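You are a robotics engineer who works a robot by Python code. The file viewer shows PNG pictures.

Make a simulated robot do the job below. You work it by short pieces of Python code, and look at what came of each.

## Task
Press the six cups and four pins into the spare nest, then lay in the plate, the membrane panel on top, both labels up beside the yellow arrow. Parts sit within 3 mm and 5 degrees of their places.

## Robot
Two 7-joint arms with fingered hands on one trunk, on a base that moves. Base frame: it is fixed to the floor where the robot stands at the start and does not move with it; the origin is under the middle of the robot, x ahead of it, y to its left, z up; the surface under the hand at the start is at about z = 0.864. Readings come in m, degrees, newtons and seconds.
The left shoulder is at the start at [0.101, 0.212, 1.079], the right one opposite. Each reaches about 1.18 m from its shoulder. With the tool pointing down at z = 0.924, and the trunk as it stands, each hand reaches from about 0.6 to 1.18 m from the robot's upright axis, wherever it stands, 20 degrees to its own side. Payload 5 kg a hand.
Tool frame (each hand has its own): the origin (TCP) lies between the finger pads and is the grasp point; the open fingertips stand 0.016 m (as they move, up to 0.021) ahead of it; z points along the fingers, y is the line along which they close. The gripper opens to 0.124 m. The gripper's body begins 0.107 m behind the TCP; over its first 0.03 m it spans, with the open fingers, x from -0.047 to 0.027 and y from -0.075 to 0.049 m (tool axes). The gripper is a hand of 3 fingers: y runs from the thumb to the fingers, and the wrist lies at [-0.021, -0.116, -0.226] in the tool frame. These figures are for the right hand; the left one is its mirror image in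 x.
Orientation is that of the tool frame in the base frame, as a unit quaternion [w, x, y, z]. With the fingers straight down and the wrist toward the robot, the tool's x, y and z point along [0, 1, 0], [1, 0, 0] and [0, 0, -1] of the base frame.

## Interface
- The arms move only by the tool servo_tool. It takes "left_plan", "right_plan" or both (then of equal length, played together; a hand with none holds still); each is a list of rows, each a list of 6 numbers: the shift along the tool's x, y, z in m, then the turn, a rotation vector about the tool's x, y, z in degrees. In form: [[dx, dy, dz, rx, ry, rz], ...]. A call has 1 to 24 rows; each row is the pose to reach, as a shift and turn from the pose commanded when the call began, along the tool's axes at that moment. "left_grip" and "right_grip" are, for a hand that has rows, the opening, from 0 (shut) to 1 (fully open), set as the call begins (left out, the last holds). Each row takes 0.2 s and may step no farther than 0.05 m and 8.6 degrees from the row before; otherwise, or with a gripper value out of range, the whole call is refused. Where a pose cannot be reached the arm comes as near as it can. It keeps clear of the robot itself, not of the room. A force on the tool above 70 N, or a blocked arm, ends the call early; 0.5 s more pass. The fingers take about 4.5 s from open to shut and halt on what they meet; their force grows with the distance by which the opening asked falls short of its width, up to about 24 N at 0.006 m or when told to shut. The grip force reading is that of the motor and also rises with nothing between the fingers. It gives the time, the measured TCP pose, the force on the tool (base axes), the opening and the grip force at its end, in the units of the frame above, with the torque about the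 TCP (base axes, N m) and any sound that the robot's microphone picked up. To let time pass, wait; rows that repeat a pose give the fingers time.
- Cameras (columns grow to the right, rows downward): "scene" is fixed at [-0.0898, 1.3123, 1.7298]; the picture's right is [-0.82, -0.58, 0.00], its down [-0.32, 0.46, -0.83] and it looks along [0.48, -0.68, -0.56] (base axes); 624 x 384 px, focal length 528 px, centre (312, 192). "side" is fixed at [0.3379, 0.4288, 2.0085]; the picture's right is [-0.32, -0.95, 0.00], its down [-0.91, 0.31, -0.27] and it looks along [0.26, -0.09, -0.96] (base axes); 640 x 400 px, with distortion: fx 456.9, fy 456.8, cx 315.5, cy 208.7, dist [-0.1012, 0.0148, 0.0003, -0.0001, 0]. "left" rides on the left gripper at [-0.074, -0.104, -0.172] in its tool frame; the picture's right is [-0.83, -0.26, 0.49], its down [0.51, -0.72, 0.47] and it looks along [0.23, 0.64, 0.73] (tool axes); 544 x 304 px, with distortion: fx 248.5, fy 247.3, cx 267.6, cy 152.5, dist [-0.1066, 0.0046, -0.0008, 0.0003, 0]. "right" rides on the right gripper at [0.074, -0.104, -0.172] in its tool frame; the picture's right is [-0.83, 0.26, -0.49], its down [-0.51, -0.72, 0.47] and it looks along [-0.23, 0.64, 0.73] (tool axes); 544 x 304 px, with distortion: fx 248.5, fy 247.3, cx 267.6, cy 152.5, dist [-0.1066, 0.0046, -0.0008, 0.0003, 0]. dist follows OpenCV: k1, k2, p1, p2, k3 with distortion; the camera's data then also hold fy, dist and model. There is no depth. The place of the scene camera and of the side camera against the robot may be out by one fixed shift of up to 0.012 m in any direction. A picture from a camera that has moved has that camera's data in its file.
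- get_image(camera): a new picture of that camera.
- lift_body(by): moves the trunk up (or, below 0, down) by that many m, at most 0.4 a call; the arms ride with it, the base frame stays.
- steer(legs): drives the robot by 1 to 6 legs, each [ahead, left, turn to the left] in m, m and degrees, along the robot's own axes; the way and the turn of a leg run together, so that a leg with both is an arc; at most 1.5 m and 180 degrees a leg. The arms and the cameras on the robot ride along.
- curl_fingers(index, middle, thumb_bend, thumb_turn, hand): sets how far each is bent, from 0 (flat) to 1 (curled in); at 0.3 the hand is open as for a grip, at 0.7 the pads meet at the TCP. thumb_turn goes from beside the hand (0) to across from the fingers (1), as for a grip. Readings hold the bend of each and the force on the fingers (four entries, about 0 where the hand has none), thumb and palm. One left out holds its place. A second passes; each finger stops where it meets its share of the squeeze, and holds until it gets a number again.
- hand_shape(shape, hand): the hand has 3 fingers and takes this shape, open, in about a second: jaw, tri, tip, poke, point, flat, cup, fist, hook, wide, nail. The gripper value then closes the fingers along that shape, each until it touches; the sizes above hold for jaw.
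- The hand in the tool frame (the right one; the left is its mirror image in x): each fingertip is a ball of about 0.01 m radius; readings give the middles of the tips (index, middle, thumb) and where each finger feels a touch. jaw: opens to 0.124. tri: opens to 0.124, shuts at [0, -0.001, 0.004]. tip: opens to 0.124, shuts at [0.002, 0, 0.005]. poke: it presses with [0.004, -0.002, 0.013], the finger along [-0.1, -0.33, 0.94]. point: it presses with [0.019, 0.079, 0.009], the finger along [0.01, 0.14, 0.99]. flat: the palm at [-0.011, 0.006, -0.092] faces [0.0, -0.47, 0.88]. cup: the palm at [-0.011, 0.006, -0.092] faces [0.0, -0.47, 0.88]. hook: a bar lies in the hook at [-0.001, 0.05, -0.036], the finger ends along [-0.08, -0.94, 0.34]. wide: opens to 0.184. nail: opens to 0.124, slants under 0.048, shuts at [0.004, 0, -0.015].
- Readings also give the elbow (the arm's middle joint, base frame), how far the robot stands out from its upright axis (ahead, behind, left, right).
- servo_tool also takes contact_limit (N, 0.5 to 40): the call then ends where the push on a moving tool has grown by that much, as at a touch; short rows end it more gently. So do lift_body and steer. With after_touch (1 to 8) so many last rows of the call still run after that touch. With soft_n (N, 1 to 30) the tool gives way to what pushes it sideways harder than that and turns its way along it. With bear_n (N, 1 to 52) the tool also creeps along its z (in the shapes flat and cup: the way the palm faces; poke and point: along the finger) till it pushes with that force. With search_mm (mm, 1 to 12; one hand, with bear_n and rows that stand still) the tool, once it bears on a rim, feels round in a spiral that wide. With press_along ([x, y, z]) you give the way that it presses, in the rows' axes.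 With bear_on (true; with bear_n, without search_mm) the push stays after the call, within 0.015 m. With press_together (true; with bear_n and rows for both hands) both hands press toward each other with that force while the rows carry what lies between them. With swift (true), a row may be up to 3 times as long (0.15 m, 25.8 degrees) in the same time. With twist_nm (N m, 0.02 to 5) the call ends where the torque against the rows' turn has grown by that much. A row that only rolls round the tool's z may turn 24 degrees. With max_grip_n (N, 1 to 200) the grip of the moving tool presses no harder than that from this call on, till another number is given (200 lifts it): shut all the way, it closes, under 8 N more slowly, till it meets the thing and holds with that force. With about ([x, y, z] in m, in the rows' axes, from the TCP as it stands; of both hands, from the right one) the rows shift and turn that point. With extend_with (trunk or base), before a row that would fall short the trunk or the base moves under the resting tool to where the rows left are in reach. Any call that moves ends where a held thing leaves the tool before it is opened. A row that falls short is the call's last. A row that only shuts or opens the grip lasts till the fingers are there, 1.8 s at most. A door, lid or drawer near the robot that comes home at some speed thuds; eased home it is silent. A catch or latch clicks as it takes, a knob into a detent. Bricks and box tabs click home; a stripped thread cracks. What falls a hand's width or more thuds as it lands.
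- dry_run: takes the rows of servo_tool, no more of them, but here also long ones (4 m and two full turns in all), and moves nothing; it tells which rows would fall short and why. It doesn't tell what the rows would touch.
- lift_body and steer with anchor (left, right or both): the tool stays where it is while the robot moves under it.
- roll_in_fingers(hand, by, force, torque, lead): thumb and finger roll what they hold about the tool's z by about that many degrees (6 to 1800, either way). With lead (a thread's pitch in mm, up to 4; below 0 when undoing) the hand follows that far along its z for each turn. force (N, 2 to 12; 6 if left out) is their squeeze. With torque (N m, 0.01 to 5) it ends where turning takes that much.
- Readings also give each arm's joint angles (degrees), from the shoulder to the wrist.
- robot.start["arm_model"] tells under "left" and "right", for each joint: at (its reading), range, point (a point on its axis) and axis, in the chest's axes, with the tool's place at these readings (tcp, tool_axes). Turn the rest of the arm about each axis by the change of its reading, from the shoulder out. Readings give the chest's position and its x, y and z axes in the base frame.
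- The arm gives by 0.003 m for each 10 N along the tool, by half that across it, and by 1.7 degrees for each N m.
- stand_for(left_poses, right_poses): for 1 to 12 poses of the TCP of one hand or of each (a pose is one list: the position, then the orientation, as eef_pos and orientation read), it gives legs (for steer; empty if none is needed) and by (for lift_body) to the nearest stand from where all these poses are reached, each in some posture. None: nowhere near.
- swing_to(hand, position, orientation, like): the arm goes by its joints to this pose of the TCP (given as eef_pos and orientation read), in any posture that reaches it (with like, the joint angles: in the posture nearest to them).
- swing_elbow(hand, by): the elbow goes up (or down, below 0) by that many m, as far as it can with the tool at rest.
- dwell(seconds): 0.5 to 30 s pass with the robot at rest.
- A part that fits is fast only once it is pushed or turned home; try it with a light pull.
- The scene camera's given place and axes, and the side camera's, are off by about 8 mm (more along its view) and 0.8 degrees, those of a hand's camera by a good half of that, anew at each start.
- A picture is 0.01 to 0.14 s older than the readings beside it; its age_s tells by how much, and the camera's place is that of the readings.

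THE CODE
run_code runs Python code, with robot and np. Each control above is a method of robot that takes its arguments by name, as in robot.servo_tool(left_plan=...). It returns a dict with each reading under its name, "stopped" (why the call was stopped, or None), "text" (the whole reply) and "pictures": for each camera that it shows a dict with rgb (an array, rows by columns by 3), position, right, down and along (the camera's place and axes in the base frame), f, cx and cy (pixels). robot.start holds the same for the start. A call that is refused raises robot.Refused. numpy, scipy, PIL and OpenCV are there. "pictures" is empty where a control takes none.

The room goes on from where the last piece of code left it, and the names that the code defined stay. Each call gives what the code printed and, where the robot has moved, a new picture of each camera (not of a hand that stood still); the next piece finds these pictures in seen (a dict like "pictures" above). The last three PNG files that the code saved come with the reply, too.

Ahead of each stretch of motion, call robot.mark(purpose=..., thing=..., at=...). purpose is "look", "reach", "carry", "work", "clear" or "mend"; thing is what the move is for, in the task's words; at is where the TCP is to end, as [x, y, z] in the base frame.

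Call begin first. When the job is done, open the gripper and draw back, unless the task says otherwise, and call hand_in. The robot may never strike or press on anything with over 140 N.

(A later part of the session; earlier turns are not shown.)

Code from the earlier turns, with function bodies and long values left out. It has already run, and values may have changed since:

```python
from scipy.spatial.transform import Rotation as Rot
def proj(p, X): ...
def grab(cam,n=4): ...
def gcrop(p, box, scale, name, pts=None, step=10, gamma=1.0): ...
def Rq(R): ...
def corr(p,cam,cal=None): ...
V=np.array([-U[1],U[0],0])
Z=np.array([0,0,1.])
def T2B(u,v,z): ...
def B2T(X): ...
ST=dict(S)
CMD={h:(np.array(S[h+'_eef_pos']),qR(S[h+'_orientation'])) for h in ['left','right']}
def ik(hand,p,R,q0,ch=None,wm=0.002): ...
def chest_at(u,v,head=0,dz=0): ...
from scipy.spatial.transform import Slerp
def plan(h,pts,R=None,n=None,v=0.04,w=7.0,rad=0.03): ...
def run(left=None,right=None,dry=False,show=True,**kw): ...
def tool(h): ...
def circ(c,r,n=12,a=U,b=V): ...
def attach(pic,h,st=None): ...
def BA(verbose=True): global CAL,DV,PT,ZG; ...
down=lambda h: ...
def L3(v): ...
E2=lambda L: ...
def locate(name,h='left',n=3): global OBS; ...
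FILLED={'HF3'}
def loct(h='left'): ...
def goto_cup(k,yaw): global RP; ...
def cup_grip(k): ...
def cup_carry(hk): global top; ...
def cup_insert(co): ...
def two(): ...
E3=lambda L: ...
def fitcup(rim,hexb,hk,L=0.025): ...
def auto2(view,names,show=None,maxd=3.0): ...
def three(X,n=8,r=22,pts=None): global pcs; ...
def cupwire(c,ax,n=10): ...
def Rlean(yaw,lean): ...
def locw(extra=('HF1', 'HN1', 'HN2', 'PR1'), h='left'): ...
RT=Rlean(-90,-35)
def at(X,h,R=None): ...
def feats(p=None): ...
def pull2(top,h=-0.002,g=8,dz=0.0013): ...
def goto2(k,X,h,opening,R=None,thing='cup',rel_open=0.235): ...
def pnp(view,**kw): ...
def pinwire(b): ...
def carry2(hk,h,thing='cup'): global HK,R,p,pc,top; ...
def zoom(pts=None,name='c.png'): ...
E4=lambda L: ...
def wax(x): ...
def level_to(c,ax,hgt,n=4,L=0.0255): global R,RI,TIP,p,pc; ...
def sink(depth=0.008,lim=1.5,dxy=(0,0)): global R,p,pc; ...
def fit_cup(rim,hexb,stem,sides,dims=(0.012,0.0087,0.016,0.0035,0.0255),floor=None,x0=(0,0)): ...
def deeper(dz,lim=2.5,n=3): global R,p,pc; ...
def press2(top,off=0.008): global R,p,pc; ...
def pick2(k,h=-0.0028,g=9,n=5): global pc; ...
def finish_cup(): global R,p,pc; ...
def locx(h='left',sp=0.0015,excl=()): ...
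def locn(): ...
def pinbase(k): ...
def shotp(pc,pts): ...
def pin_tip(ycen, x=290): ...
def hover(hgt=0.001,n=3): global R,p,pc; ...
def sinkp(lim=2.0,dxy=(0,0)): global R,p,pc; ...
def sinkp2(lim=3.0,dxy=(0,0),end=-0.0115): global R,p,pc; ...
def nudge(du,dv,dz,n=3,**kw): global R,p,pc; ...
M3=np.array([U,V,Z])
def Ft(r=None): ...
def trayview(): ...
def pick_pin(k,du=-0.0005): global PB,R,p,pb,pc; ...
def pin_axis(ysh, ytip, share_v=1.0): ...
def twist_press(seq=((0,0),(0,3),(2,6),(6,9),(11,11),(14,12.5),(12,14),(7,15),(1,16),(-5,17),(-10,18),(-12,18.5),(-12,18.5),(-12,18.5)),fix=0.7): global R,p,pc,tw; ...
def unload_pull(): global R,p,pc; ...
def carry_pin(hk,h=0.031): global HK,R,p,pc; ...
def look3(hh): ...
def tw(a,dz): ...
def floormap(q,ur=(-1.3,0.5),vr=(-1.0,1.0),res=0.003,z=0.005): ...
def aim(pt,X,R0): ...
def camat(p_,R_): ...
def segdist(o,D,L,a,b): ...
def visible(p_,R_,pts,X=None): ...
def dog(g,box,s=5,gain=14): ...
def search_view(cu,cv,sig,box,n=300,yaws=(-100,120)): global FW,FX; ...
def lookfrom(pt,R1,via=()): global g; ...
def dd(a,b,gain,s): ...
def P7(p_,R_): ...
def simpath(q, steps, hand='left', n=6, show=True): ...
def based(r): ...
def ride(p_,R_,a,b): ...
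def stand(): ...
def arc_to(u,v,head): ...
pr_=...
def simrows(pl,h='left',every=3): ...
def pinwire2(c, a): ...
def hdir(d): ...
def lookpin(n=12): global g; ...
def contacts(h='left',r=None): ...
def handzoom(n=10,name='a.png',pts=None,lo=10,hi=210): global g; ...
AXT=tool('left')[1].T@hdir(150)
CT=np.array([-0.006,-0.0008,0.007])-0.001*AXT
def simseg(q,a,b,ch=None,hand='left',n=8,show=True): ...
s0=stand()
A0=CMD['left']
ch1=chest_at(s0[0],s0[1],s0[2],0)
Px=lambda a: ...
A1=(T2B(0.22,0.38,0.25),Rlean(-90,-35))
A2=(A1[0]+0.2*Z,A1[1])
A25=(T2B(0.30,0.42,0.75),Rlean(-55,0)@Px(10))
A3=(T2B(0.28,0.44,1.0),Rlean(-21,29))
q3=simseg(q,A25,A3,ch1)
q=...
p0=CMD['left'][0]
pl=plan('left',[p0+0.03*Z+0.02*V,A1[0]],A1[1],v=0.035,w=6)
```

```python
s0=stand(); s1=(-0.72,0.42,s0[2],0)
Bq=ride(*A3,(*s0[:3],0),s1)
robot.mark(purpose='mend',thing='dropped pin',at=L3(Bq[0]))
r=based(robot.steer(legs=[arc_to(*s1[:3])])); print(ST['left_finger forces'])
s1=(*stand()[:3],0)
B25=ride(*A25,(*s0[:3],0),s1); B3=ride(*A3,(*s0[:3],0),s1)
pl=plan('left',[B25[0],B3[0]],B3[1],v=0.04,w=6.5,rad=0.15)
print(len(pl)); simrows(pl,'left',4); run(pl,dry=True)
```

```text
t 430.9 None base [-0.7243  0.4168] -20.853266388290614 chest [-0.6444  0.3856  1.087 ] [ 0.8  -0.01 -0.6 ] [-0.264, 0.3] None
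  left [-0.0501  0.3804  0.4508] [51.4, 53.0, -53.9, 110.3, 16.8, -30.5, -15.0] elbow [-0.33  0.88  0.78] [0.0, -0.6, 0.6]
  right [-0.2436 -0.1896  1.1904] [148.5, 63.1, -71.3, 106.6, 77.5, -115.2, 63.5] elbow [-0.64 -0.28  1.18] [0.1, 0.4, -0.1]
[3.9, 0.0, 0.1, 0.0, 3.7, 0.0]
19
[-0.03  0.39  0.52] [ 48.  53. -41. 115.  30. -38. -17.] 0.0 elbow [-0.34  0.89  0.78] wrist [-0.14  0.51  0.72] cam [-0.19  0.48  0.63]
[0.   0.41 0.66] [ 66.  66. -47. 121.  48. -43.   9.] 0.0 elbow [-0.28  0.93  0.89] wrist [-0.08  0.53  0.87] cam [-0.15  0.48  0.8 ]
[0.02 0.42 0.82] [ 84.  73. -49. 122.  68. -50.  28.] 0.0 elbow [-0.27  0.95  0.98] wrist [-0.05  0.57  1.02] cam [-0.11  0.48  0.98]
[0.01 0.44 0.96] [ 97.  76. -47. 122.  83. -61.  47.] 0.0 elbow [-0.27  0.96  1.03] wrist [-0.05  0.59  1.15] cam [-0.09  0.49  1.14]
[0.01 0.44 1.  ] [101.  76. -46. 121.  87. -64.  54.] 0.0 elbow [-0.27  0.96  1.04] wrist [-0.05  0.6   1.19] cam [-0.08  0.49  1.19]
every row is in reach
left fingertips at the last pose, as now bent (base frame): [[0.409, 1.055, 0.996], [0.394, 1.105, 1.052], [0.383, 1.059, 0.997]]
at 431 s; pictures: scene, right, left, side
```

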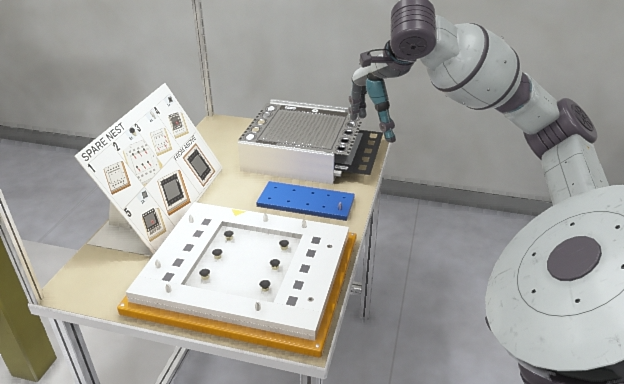

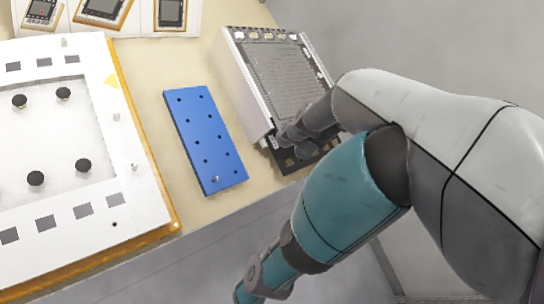

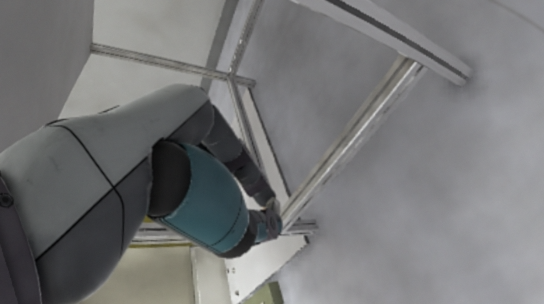

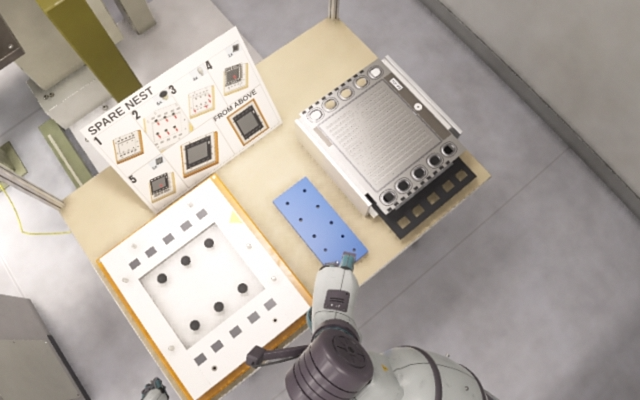

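```python
s2=(-0.85,-0.15,0,0); ch2=chest_at(*s2)
RU=Rlean(-45,29); RV=Rlean(115,45)
LF=(T2B(-0.165,0.10,1.0),RU); RFv=(T2B(-0.235,0.005,1.0),RV)
L1=ride(*LF,s2,s1); R1=ride(*RFv,s2,s1); print(B2T(L1[0]),B2T(R1[0]))
pl=plan('left',[B25[0],L1[0]],L1[1],n=20,rad=0.15); pr=plan('right',[R1[0]],R1[1],n=20)
simrows(pl,'left',4); simrows(pr,'right',4); 
print(np.degrees(Rot.from_matrix(CMD['right'][1].T@R1[1]).magnitude()), max(np.linalg.norm(a[0]-b[0]) for a,b in zip(pr[:-1],pr[1:])), max(np.degrees(Rot.from_matrix(a[1].T@b[1]).magnitude()) for a,b in zip(pr[:-1],pr[1:])))
run(pl,pr,dry=True)
```

```text
[0.0048 0.4066 1.    ] [-0.0945  0.3428  1.    ]
[-0.03  0.39  0.51] [ 50.  54. -44. 114.  37. -39. -26.] 0.0 elbow [-0.33  0.89  0.79] wrist [-0.13  0.51  0.72] cam [-0.18  0.49  0.63]
[0.   0.41 0.65] [ 72.  64. -51. 115.  68. -47. -21.] 0.0 elbow [-0.26  0.91  0.9 ] wrist [-0.04  0.53  0.87] cam [-0.12  0.5   0.8 ]
[0.02 0.41 0.79] [ 88.  66. -51. 110.  93. -61. -17.] 0.0 elbow [-0.23  0.91  0.95] wrist [0.03 0.55 1.01] cam [-0.07  0.51  0.97]
[0.01 0.41 0.94] [101.  64. -50. 105. 109. -74.  -4.] 0.0 elbow [-0.2   0.89  1.  ] wrist [0.06 0.56 1.14] cam [-0.03  0.51  1.12]
[0.   0.41 1.  ] [106.  62. -49. 102. 115. -79.   3.] 0.0 elbow [-0.19  0.88  1.01] wrist [0.07 0.56 1.19] cam [-0.02  0.51  1.19]
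[-0.23 -0.13  1.17] [ 146.   63.  -70.  116.   77. -107.   58.] 0.0 elbow [-0.64 -0.28  1.17] wrist [-0.33 -0.06  1.39] cam [-0.26  0.    1.33]
[-0.19  0.01  1.12] [135.  59. -63. 130.  71. -91.  42.] 0.0 elbow [-0.59 -0.28  1.13] wrist [-0.35  0.04  1.32] cam [-0.32  0.12  1.25]
[-0.15  0.15  1.07] [124.  49. -59. 135.  64. -76.  18.] 0.0 elbow [-0.51 -0.26  1.08] wrist [-0.33  0.11  1.25] cam [-0.34  0.18  1.16]
[-0.11  0.28  1.02] [115.  35. -60. 131.  66. -65. -17.] 0.0 elbow [-0.42 -0.2   1.01] wrist [-0.27  0.18  1.19] cam [-0.3   0.21  1.09]
[-0.09  0.34  1.  ] [114.  29. -62. 126.  72. -62. -35.] 0.0 elbow [-0.38 -0.16  0.99] wrist [-0.23  0.22  1.17] cam [-0.26  0.23  1.07]
149.3500380856364 0.03855459268471267 9.847255258393627
every row is in reach
left fingertips at the last pose, as now bent (base frame): [[0.408, 1.017, 0.996], [0.432, 1.063, 1.052], [0.393, 1.038, 0.997]]
right fingertips at the last pose, as now bent (base frame): [[0.302, 1.001, 0.992], [0.318, 1.009, 1.009], [0.365, 0.872, 1.0]]
at 431 s; pictures: scene, side
```

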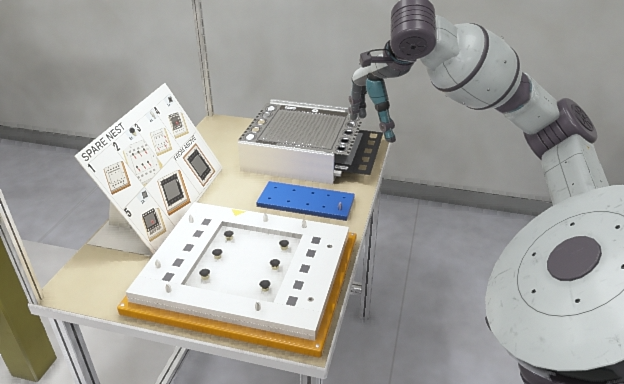

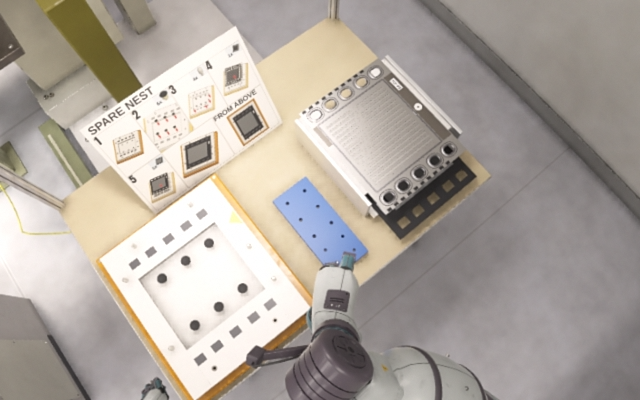

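```python
RFv=(T2B(-0.28,-0.03,1.02),RV); R1=ride(*RFv,s2,s1)
pl=plan('left',[B25[0],L1[0]],L1[1],n=24,rad=0.15); pr=plan('right',[R1[0]],R1[1],n=24)
robot.mark(purpose='mend',thing='dropped pin',at=L3(LF[0]))
r=run(pl,pr,right_grip=0.6); print(ST['left_fingertips'],ST['left_finger forces'],ST['left_joint angles'],B2T(ST['left_elbow']),ST['right_joint angles'],B2T(ST['right_elbow']))
e=B2T(ride(np.array(ST['right_elbow']),np.eye(3),s1,s2)[0]); print('right elbow after drive',e)
if not r['stopped'] and ST['left_finger forces'][0]>2 and (e[0]<-0.33 or e[2]>1.02):
    r=based(robot.steer(legs=[arc_to(*s2[:3])])); print(ST['left_finger forces'])
```

```text
t 436.1 stopped None
  left T [0.004  0.4083 0.9993] err mm [-1.3  1.3 -0.7] rot [-0.19  0.08  0.16] F [0.8, 1.7, -0.5] w 0.0061 g 4.3
  right T [-0.1463  0.3274  1.0198] err mm [ 2.1  2.2 -0.2] rot [0.1  0.13 0.13] F [0.4, -0.5, -0.4] w 0.0741 g 0.1
   left_touch : [[-0.0049, 0.0056, 0.007], None, [-0.0045, -0.0059, 0.0046]]
   left joints allow a turn about the tool's z of : [90.0, -190.0]
   right joints allow a turn about the tool's z of : [50.0, -200.0]
[[-0.0032, 0.0124, 0.0059], [0.013, -0.0043, -0.0676], [0.0004, -0.0142, 0.0035]] [3.8, 0.0, 0.0, 0.1, 3.7, 0.0] [101.2, 60.3, -42.0, 101.7, 112.1, -81.6, 4.4] [-0.1819  0.8686  0.9873] [131.1, 38.2, -76.7, 132.3, 77.4, -49.1, -27.2] [-0.4306 -0.2111  1.1141]
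right elbow after drive [-0.352  -0.6323  1.1141]
t 441.7 None base [-0.846  -0.1473] 0.14673361170938648 chest [-0.7619 -0.1434  1.0873] [ 0.75  0.28 -0.6 ] [-0.264, 0.299] None
  left [-0.1631  0.1059  0.9992] [101.2, 60.3, -42.0, 101.6, 112.1, -81.6, 4.3] elbow [-0.5   0.47  0.99] [0.0, -0.4, -0.3]
  right [-0.2759 -0.0222  1.0192] [131.1, 38.3, -76.7, 132.4, 77.4, -49.1, -27.3] elbow [-0.35 -0.63  1.11] [-0.5, 0.4, -0.1]
[3.9, 0.0, 0.0, 0.0, 3.8, 0.0]
at 442 s; pictures: scene, right, left, side
```

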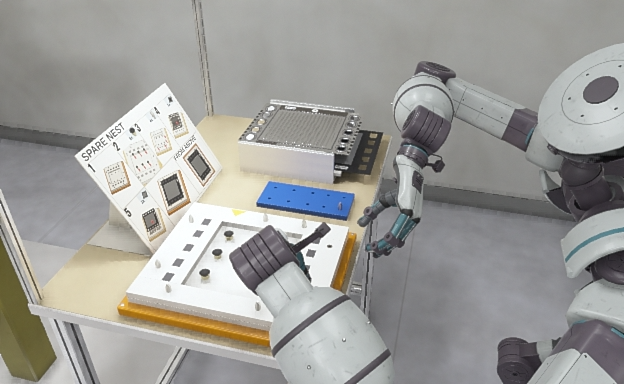

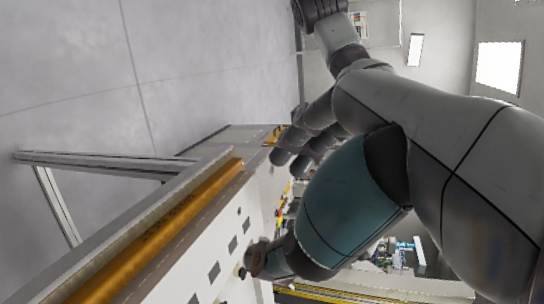

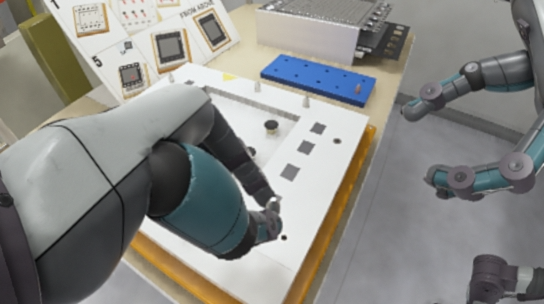

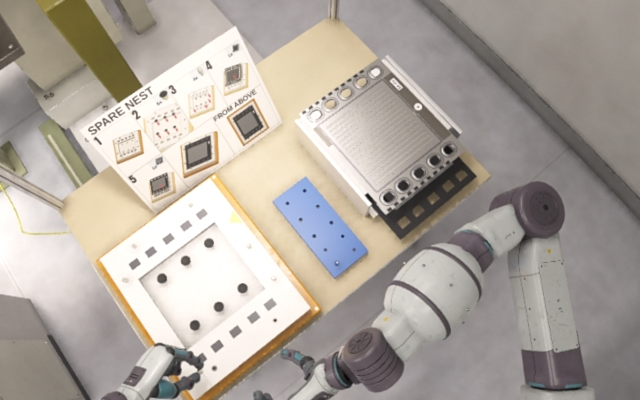

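```python
FILLED.discard('PN2'); HK='PN2'
p,R,pc=locx('left',sp=0.004); print('loc - reading',(p-tool('left')[0])@M3.T*1000)
TIP=CT-0.018*AXT
RI=Rot.align_vectors([Z],[RU@AXT])[0].as_matrix()@RU
tg=PT[HK]+0.006*Z-RI@TIP
V1=T2B(-0.227,0.016,0.968)
stv={'right_eef_pos':V1,'right_orientation':Rq(RV)}; qv=corr(attach(seen['right'],'right',stv),'right'); print(proj(qv,[PT[HK],PT[HK]+0.03*Z]),B2T(qv['position']))
CMD['left']=(p,R)
pl=plan('left',[tg],RI,n=7); pr=plan('right',[V1],RV,n=7); run(pl,pr,dry=True)
```

```text
left164 3 pts; shift mm [ 0.35  1.29 -0.9 ] turn [-0.    0.    0.01] cost 0.2
   [('PN1', array([-0.1,  0. ])), ('SN1', array([0. , 0.1])), ('SN2', array([ 0.1, -0.2]))]
loc - reading [ 0.7703  1.0866 -0.9016]
[[257.4086 200.5265]
 [280.7212 203.0129]] [-0.3382 -0.1467  1.0317]
every row is in reach
left fingertips at the last pose, as now bent (base frame): [[0.357, 0.666, 0.94], [0.363, 0.718, 0.996], [0.335, 0.681, 0.942]]
right fingertips at the last pose, as now bent (base frame): [[0.287, 0.614, 0.96], [0.297, 0.626, 0.976], [0.357, 0.551, 0.966]]
at 442 s; pictures: scene, side
```

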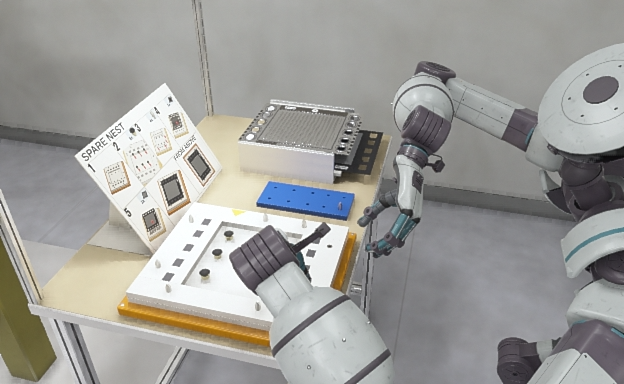

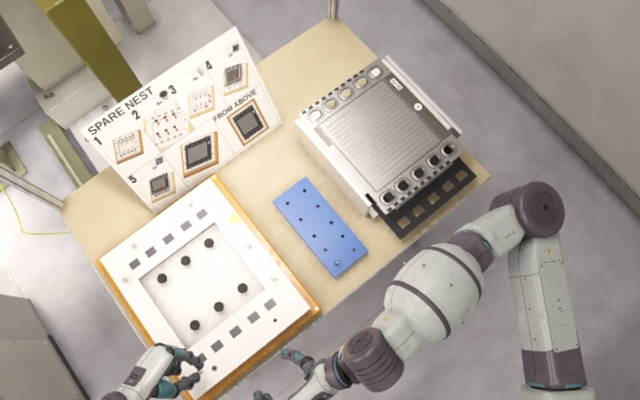

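```python
robot.mark(purpose='carry',thing='pin',at=L3(tg-0.01*Z))
r=run(pl,pr); print(ST['left_fingertips'],ST['left_finger forces'])
def both(n=16):
    global p,R,pc,pr_
    FILLED.add(HK); p,R,pc=locn(); CMD['left']=(p,RI); print('tip - hole',B2T(p+R@TIP)-B2T(PT[HK]))
    w=pinwire2(p+R@CT,R@AXT)
    pr_=corr(attach(grab('right',n),'right'),'right'); uv=proj(pr_,PT[HK])[0].astype(int)
    gcrop(pr_,(uv[0]-14,uv[1]-20,uv[0]+46,uv[1]+20),20,'a.png',proj(pr_,w[-8:]+circ(PT[HK],0.00375,4)),step=5,gamma=0.9)
    zoom(w)
both()
```

```text
t 443.5 stopped None
  left T [-0.1701  0.0942  0.9449] err mm [-1.1 -1.2  1.7] rot [-0.05 -0.14 -0.01] F [0.2, -0.5, 0.3] w 0.0061 g 3.9
  right T [-0.2285  0.0149  0.9696] err mm [-1.1 -1.6  1.6] rot [0.18 0.11 0.12] F [-0.4, -0.4, -0.3] w 0.0741 g 0.0
   left_touch : [[-0.0057, 0.0045, 0.0067], None, [-0.0052, -0.0065, 0.0053]]
   left joints allow a turn about the tool's z of : [140.0, -200.0]
   right joints allow a turn about the tool's z of : [170.0, -200.0]
[[-0.0032, 0.0124, 0.0059], [0.013, -0.0043, -0.0676], [0.0004, -0.0142, 0.0035]] [4.0, 0.0, 0.0, 0.0, 3.8, 0.1]
left165 5 pts; shift mm [ 1.47  0.31 -0.73] turn [ 0.01 -0.01  0.11] cost 8.8
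   [('PN1', array([-1.6, -0.2])), ('SF1', array([-0.2, -0.1])), ('SF2', array([ 0.2, -0. ])), ('SN1', array([ 0.4, -0. ])), ('SN2', array([ 0.5, -0. ]))]
tip - hole [ 0.0001 -0.001   0.007 ]
at 443 s; pictures: scene, right, left, side, a.png, c.png
```

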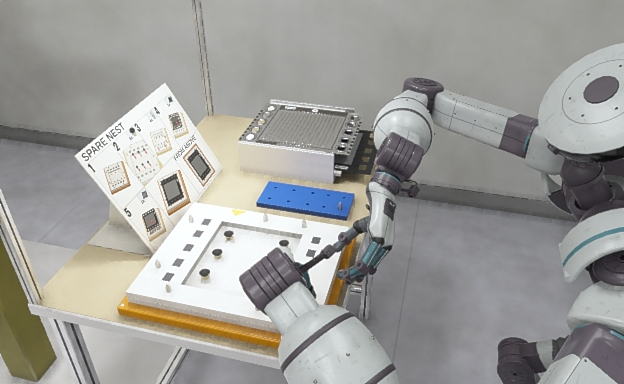

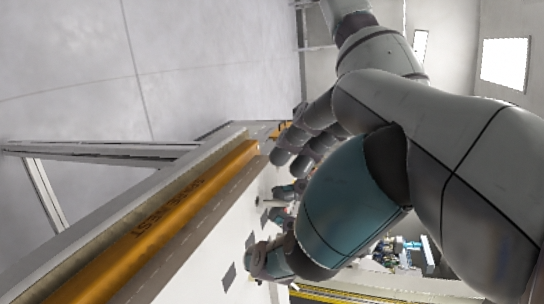

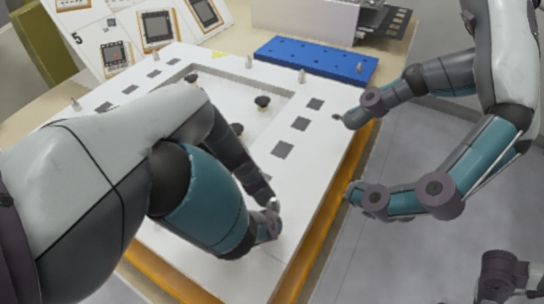

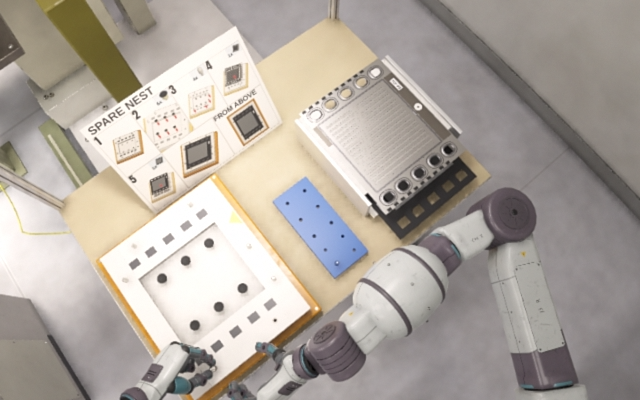

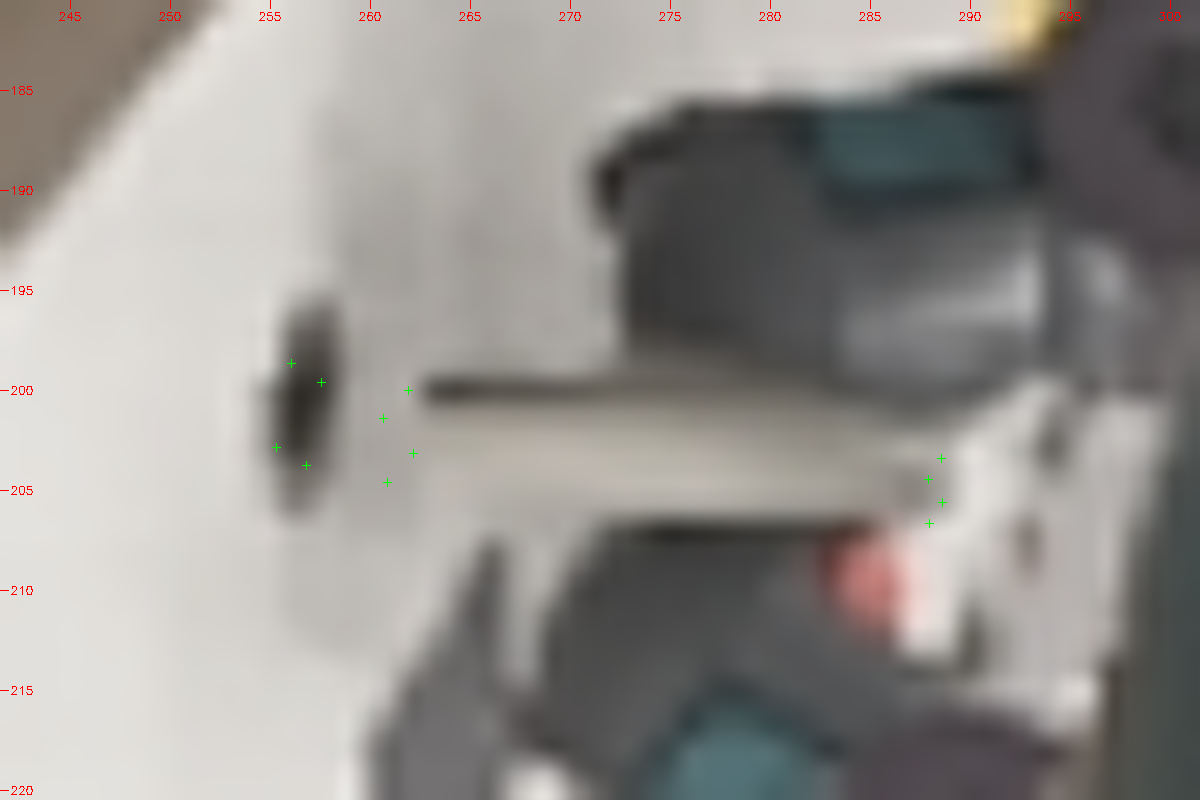

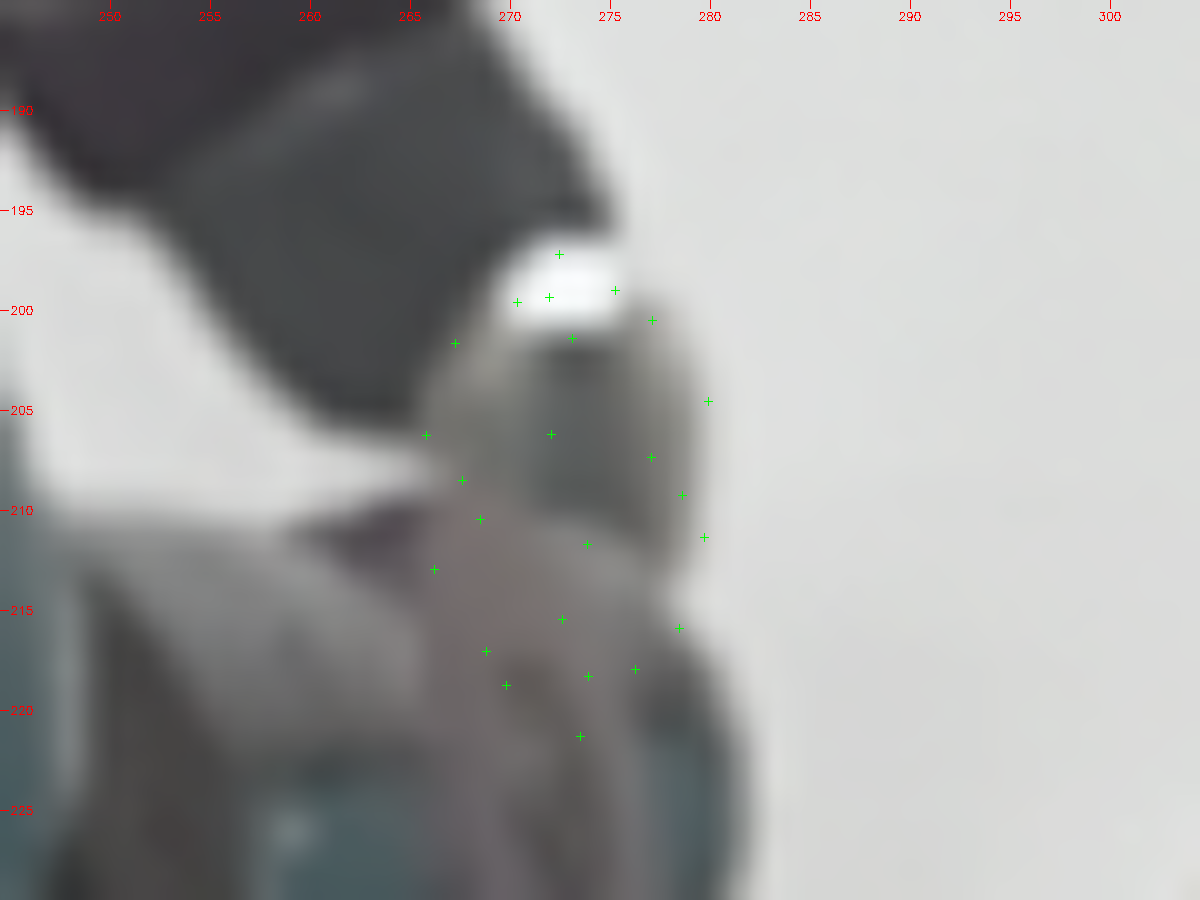

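```python
FILLED.add('PN1')
TIP=TIP+R.T@(0.00035*hdir(135)); CT=CT+R.T@(0.00035*hdir(135))
p,R,pc=locn(); CMD['left']=(p,RI); print('tip - hole',B2T(p+R@TIP)-B2T(PT[HK]))
p1=PT[HK]-R@TIP
r=run([(p1+[0,0,z],RI) for z in (0.004,0.002,0.001,0,-0.0012,-0.0025,-0.004,-0.0055,-0.007)],contact_limit=1.5)
print(ST['left_fingertips'],ST['left_finger forces'],Ft(r))
both()
```

```text
left166 4 pts; shift mm [ 0.48  0.82 -0.12] turn [0.   0.   0.07] cost 0.5
   [('SF1', array([-0.1, -0.2])), ('SF2', array([0.3, 0. ])), ('SN1', array([-0.1, -0.1])), ('SN2', array([0.1, 0.1]))]
tip - hole [-0.0009  0.      0.0076]
t 445.6 stopped stopped in row 8 (left hand): the force on the tool changed by as much as was asked; the commanded pose now lies on the row's line, as far along as the tool got
  left T [-0.1689  0.0951  0.9345] err mm [-0.5  0.1  4.3] rot [-0.22 -0.08  0.06] F [0.0, 0.7, 0.7] w 0.0053 g 4.5
   left_touch : [[-0.0047, 0.0039, 0.0066], None, [-0.0036, -0.0068, 0.0052]]
   left joints allow a turn about the tool's z of : [150.0, -200.0]
   stopped in row 8 (left hand) : the force on the tool changed by as much as was asked; the commanded pose now lies on the row's line, as far along as the tool got
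[[-0.0032, 0.0124, 0.0059], [0.013, -0.0043, -0.0676], [0.0004, -0.0142, 0.0035]] [3.7, 0.0, 0.0, 0.1, 4.1, 0.0] [0.2 0.7 0.7]
left167 5 pts; shift mm [0.37 0.22 0.18] turn [ 0.04 -0.07 -0.02] cost 0.5
   [('SF1', array([-0.3,  0. ])), ('SF2', array([-0.1,  0.3])), ('SN1', array([ 0.1, -0.4])), ('SN2', array([0.1, 0.1])), ('SN3', array([-0.1,  0.1]))]
tip - hole [ 0.      0.0003 -0.0025]
at 446 s; pictures: scene, left, side, a.png, c.png
```

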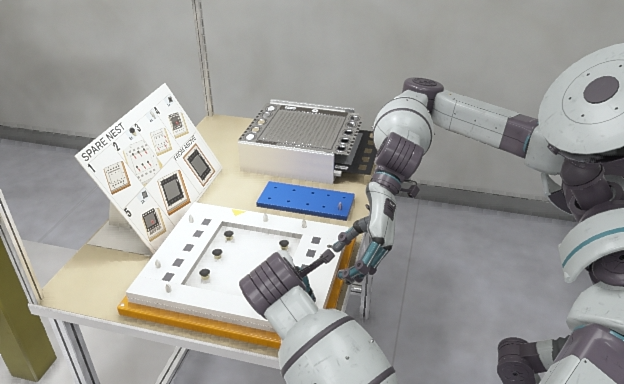

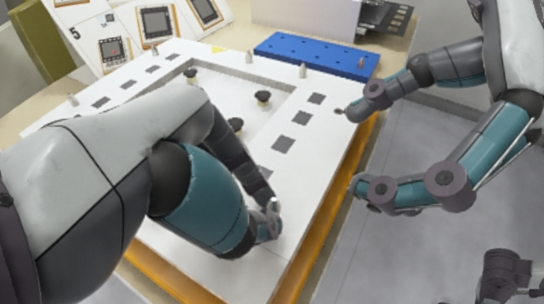

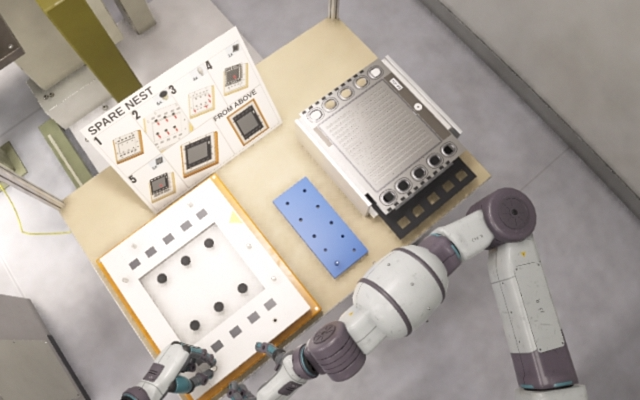

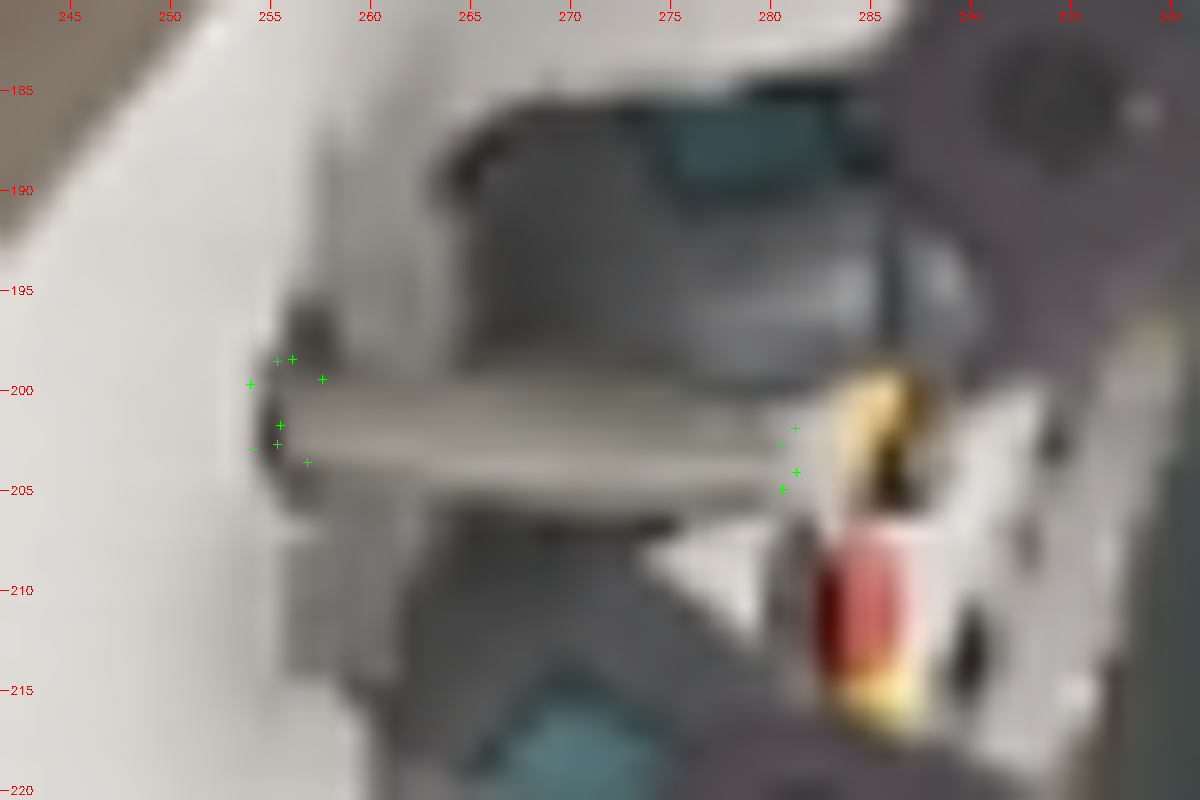

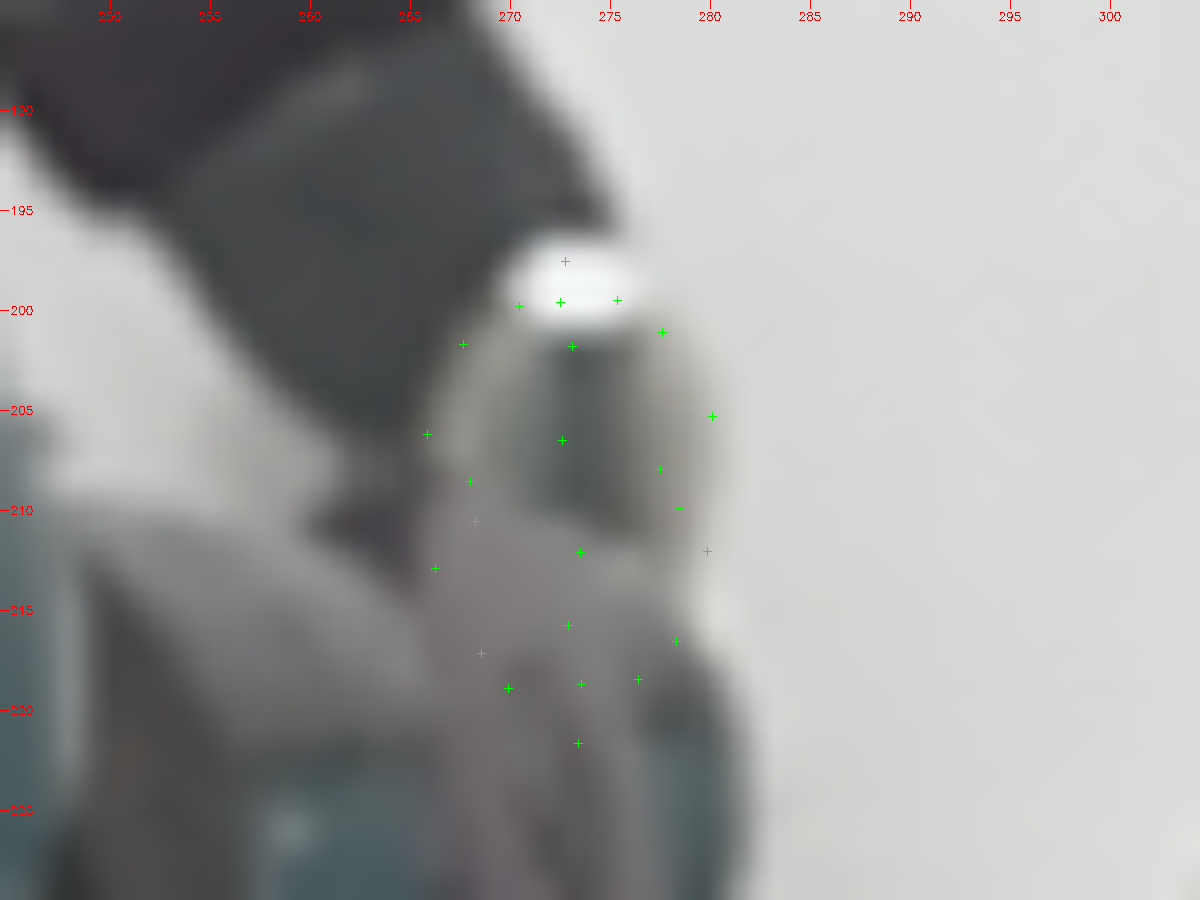

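```python
p1=p+0.0009*hdir(125)
r=run([(p1+[0,0,z],RI) for z in (0.0003,-0.0005,-0.0013,-0.002,-0.003,-0.004)],contact_limit=1.8)
print(ST['left_fingertips'],ST['left_finger forces'],Ft(r))
both()
```

```text
t 447.3 stopped stopped in row 6 (left hand): the force on the tool changed by as much as was asked; the commanded pose now lies on the row's line, as far along as the tool got
  left T [-0.1687  0.0953  0.9326] err mm [ 0.5 -0.4  1.9] rot [-0.22 -0.08  0.06] F [-0.2, -0.2, 0.3] w 0.0053 g 4.7
   left_touch : [[-0.0048, 0.005, 0.0074], None, [-0.0037, -0.0067, 0.0048]]
   left joints allow a turn about the tool's z of : [150.0, -200.0]
   stopped in row 6 (left hand) : the force on the tool changed by as much as was asked; the commanded pose now lies on the row's line, as far along as the tool got
[[-0.0032, 0.0124, 0.0059], [0.013, -0.0044, -0.068], [-0.0013, -0.0133, 0.0028]] [4.6, 0.1, 0.1, 0.0, 4.4, 0.0] [-0.3 -0.1  0.3]
left168 5 pts; shift mm [-0.25  0.91 -0.24] turn [ 0.05 -0.11 -0.01] cost 0.8
   [('SF1', array([-0.3,  0. ])), ('SF2', array([-0.2,  0.4])), ('SN1', array([ 0. , -0.2])), ('SN2', array([ 0.1, -0.2])), ('SN3', array([ 0., -0.]))]
tip - hole [-0.0001  0.0014 -0.0048]
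at 447 s; pictures: scene, side, a.png, c.png
```

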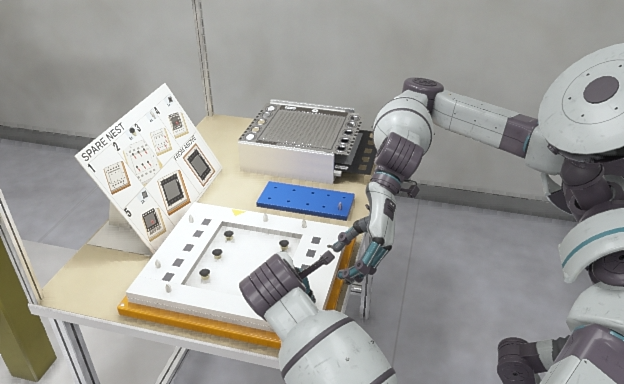

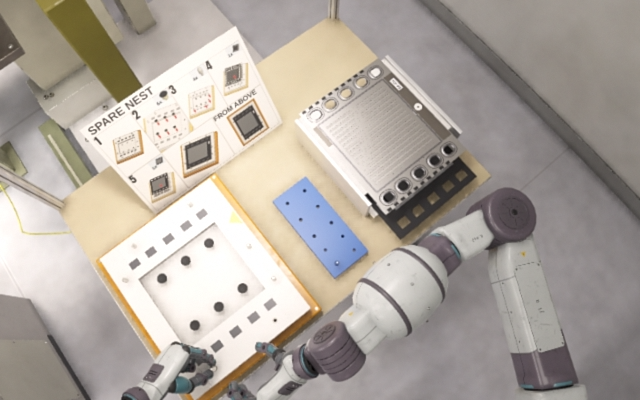

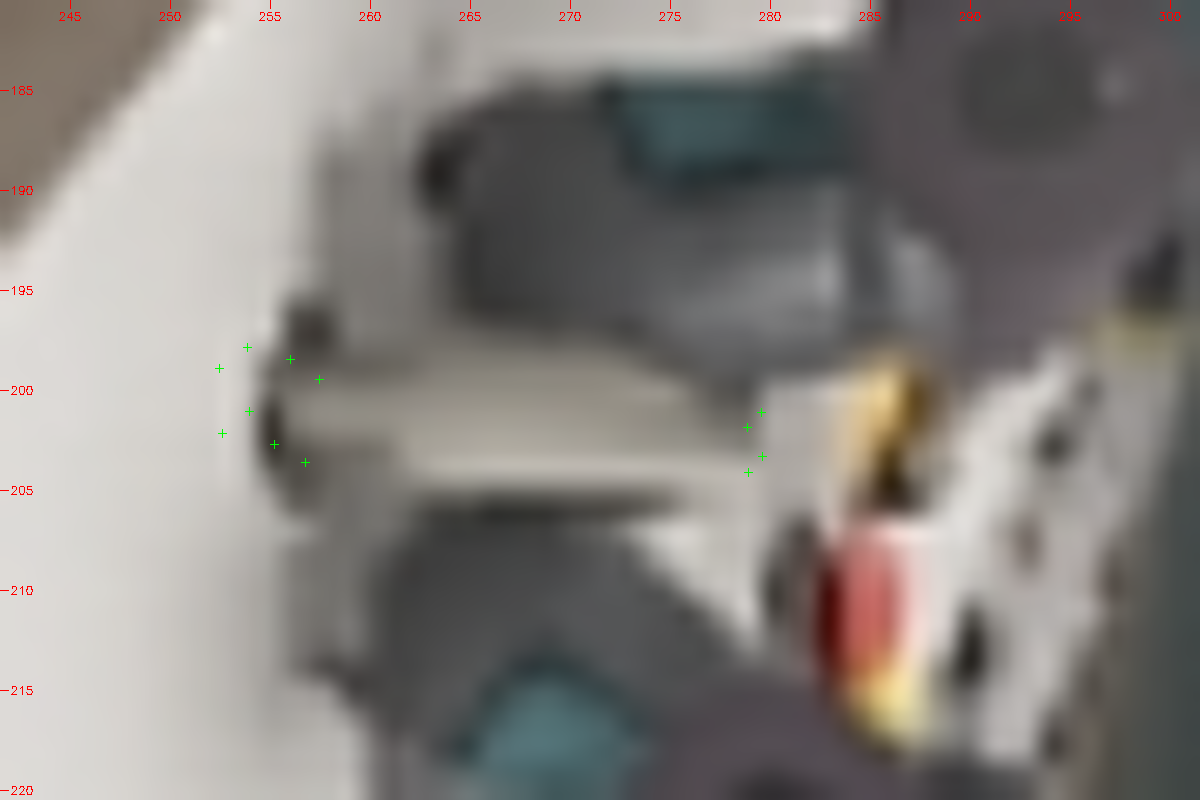

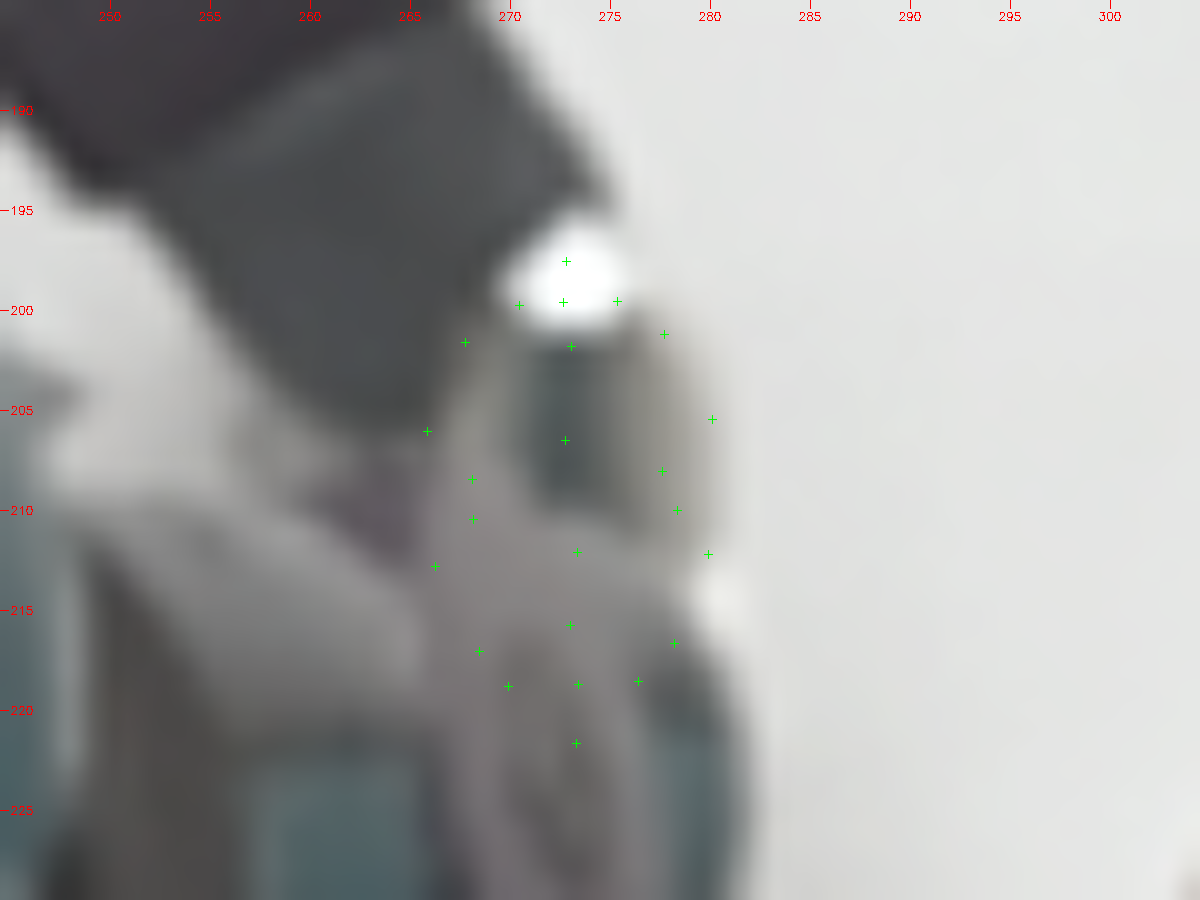

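```python
robot.mark(purpose='mend',thing='pin',at=L3(at(PT[HK],0.022)))
r=run([(p-0.0004*Z-0.0005*V,RI)]*3,left_grip=0.26); print(ST['left_fingertips'],ST['left_finger forces'],Ft(r))
both()
```

```text
t 449.1 stopped None
  left T [-0.17    0.0941  0.9321] err mm [-0.7 -2.   0.1] rot [-0.22 -0.08  0.06] F [-1.0, -0.1, -0.3] w 0.0318 g 0.0
   left_mean force : [0.31, 0.4, 0.14]
   right_mean force : [0.06, -0.02, -0.1]
   left joints allow a turn about the tool's z of : [150.0, -200.0]
[[-0.0017, 0.0252, 0.0052], [0.0126, -0.0038, -0.0583], [-0.0001, -0.0271, 0.0029]] [0.0, 0.1, 0.1, 0.0, 0.1, 0.1] [0.4 0.3 0.1]
left169 5 pts; shift mm [0.28 0.99 0.22] turn [ 0.05 -0.11  0.02] cost 1.3
   [('SF1', array([-0.5, -0.2])), ('SF2', array([-0.2,  0.5])), ('SN1', array([ 0. , -0.3])), ('SN2', array([0.1, 0. ])), ('SN3', array([-0., -0.]))]
tip - hole [-0.0009  0.     -0.0048]
at 449 s; pictures: scene, left, side, a.png, c.png
```

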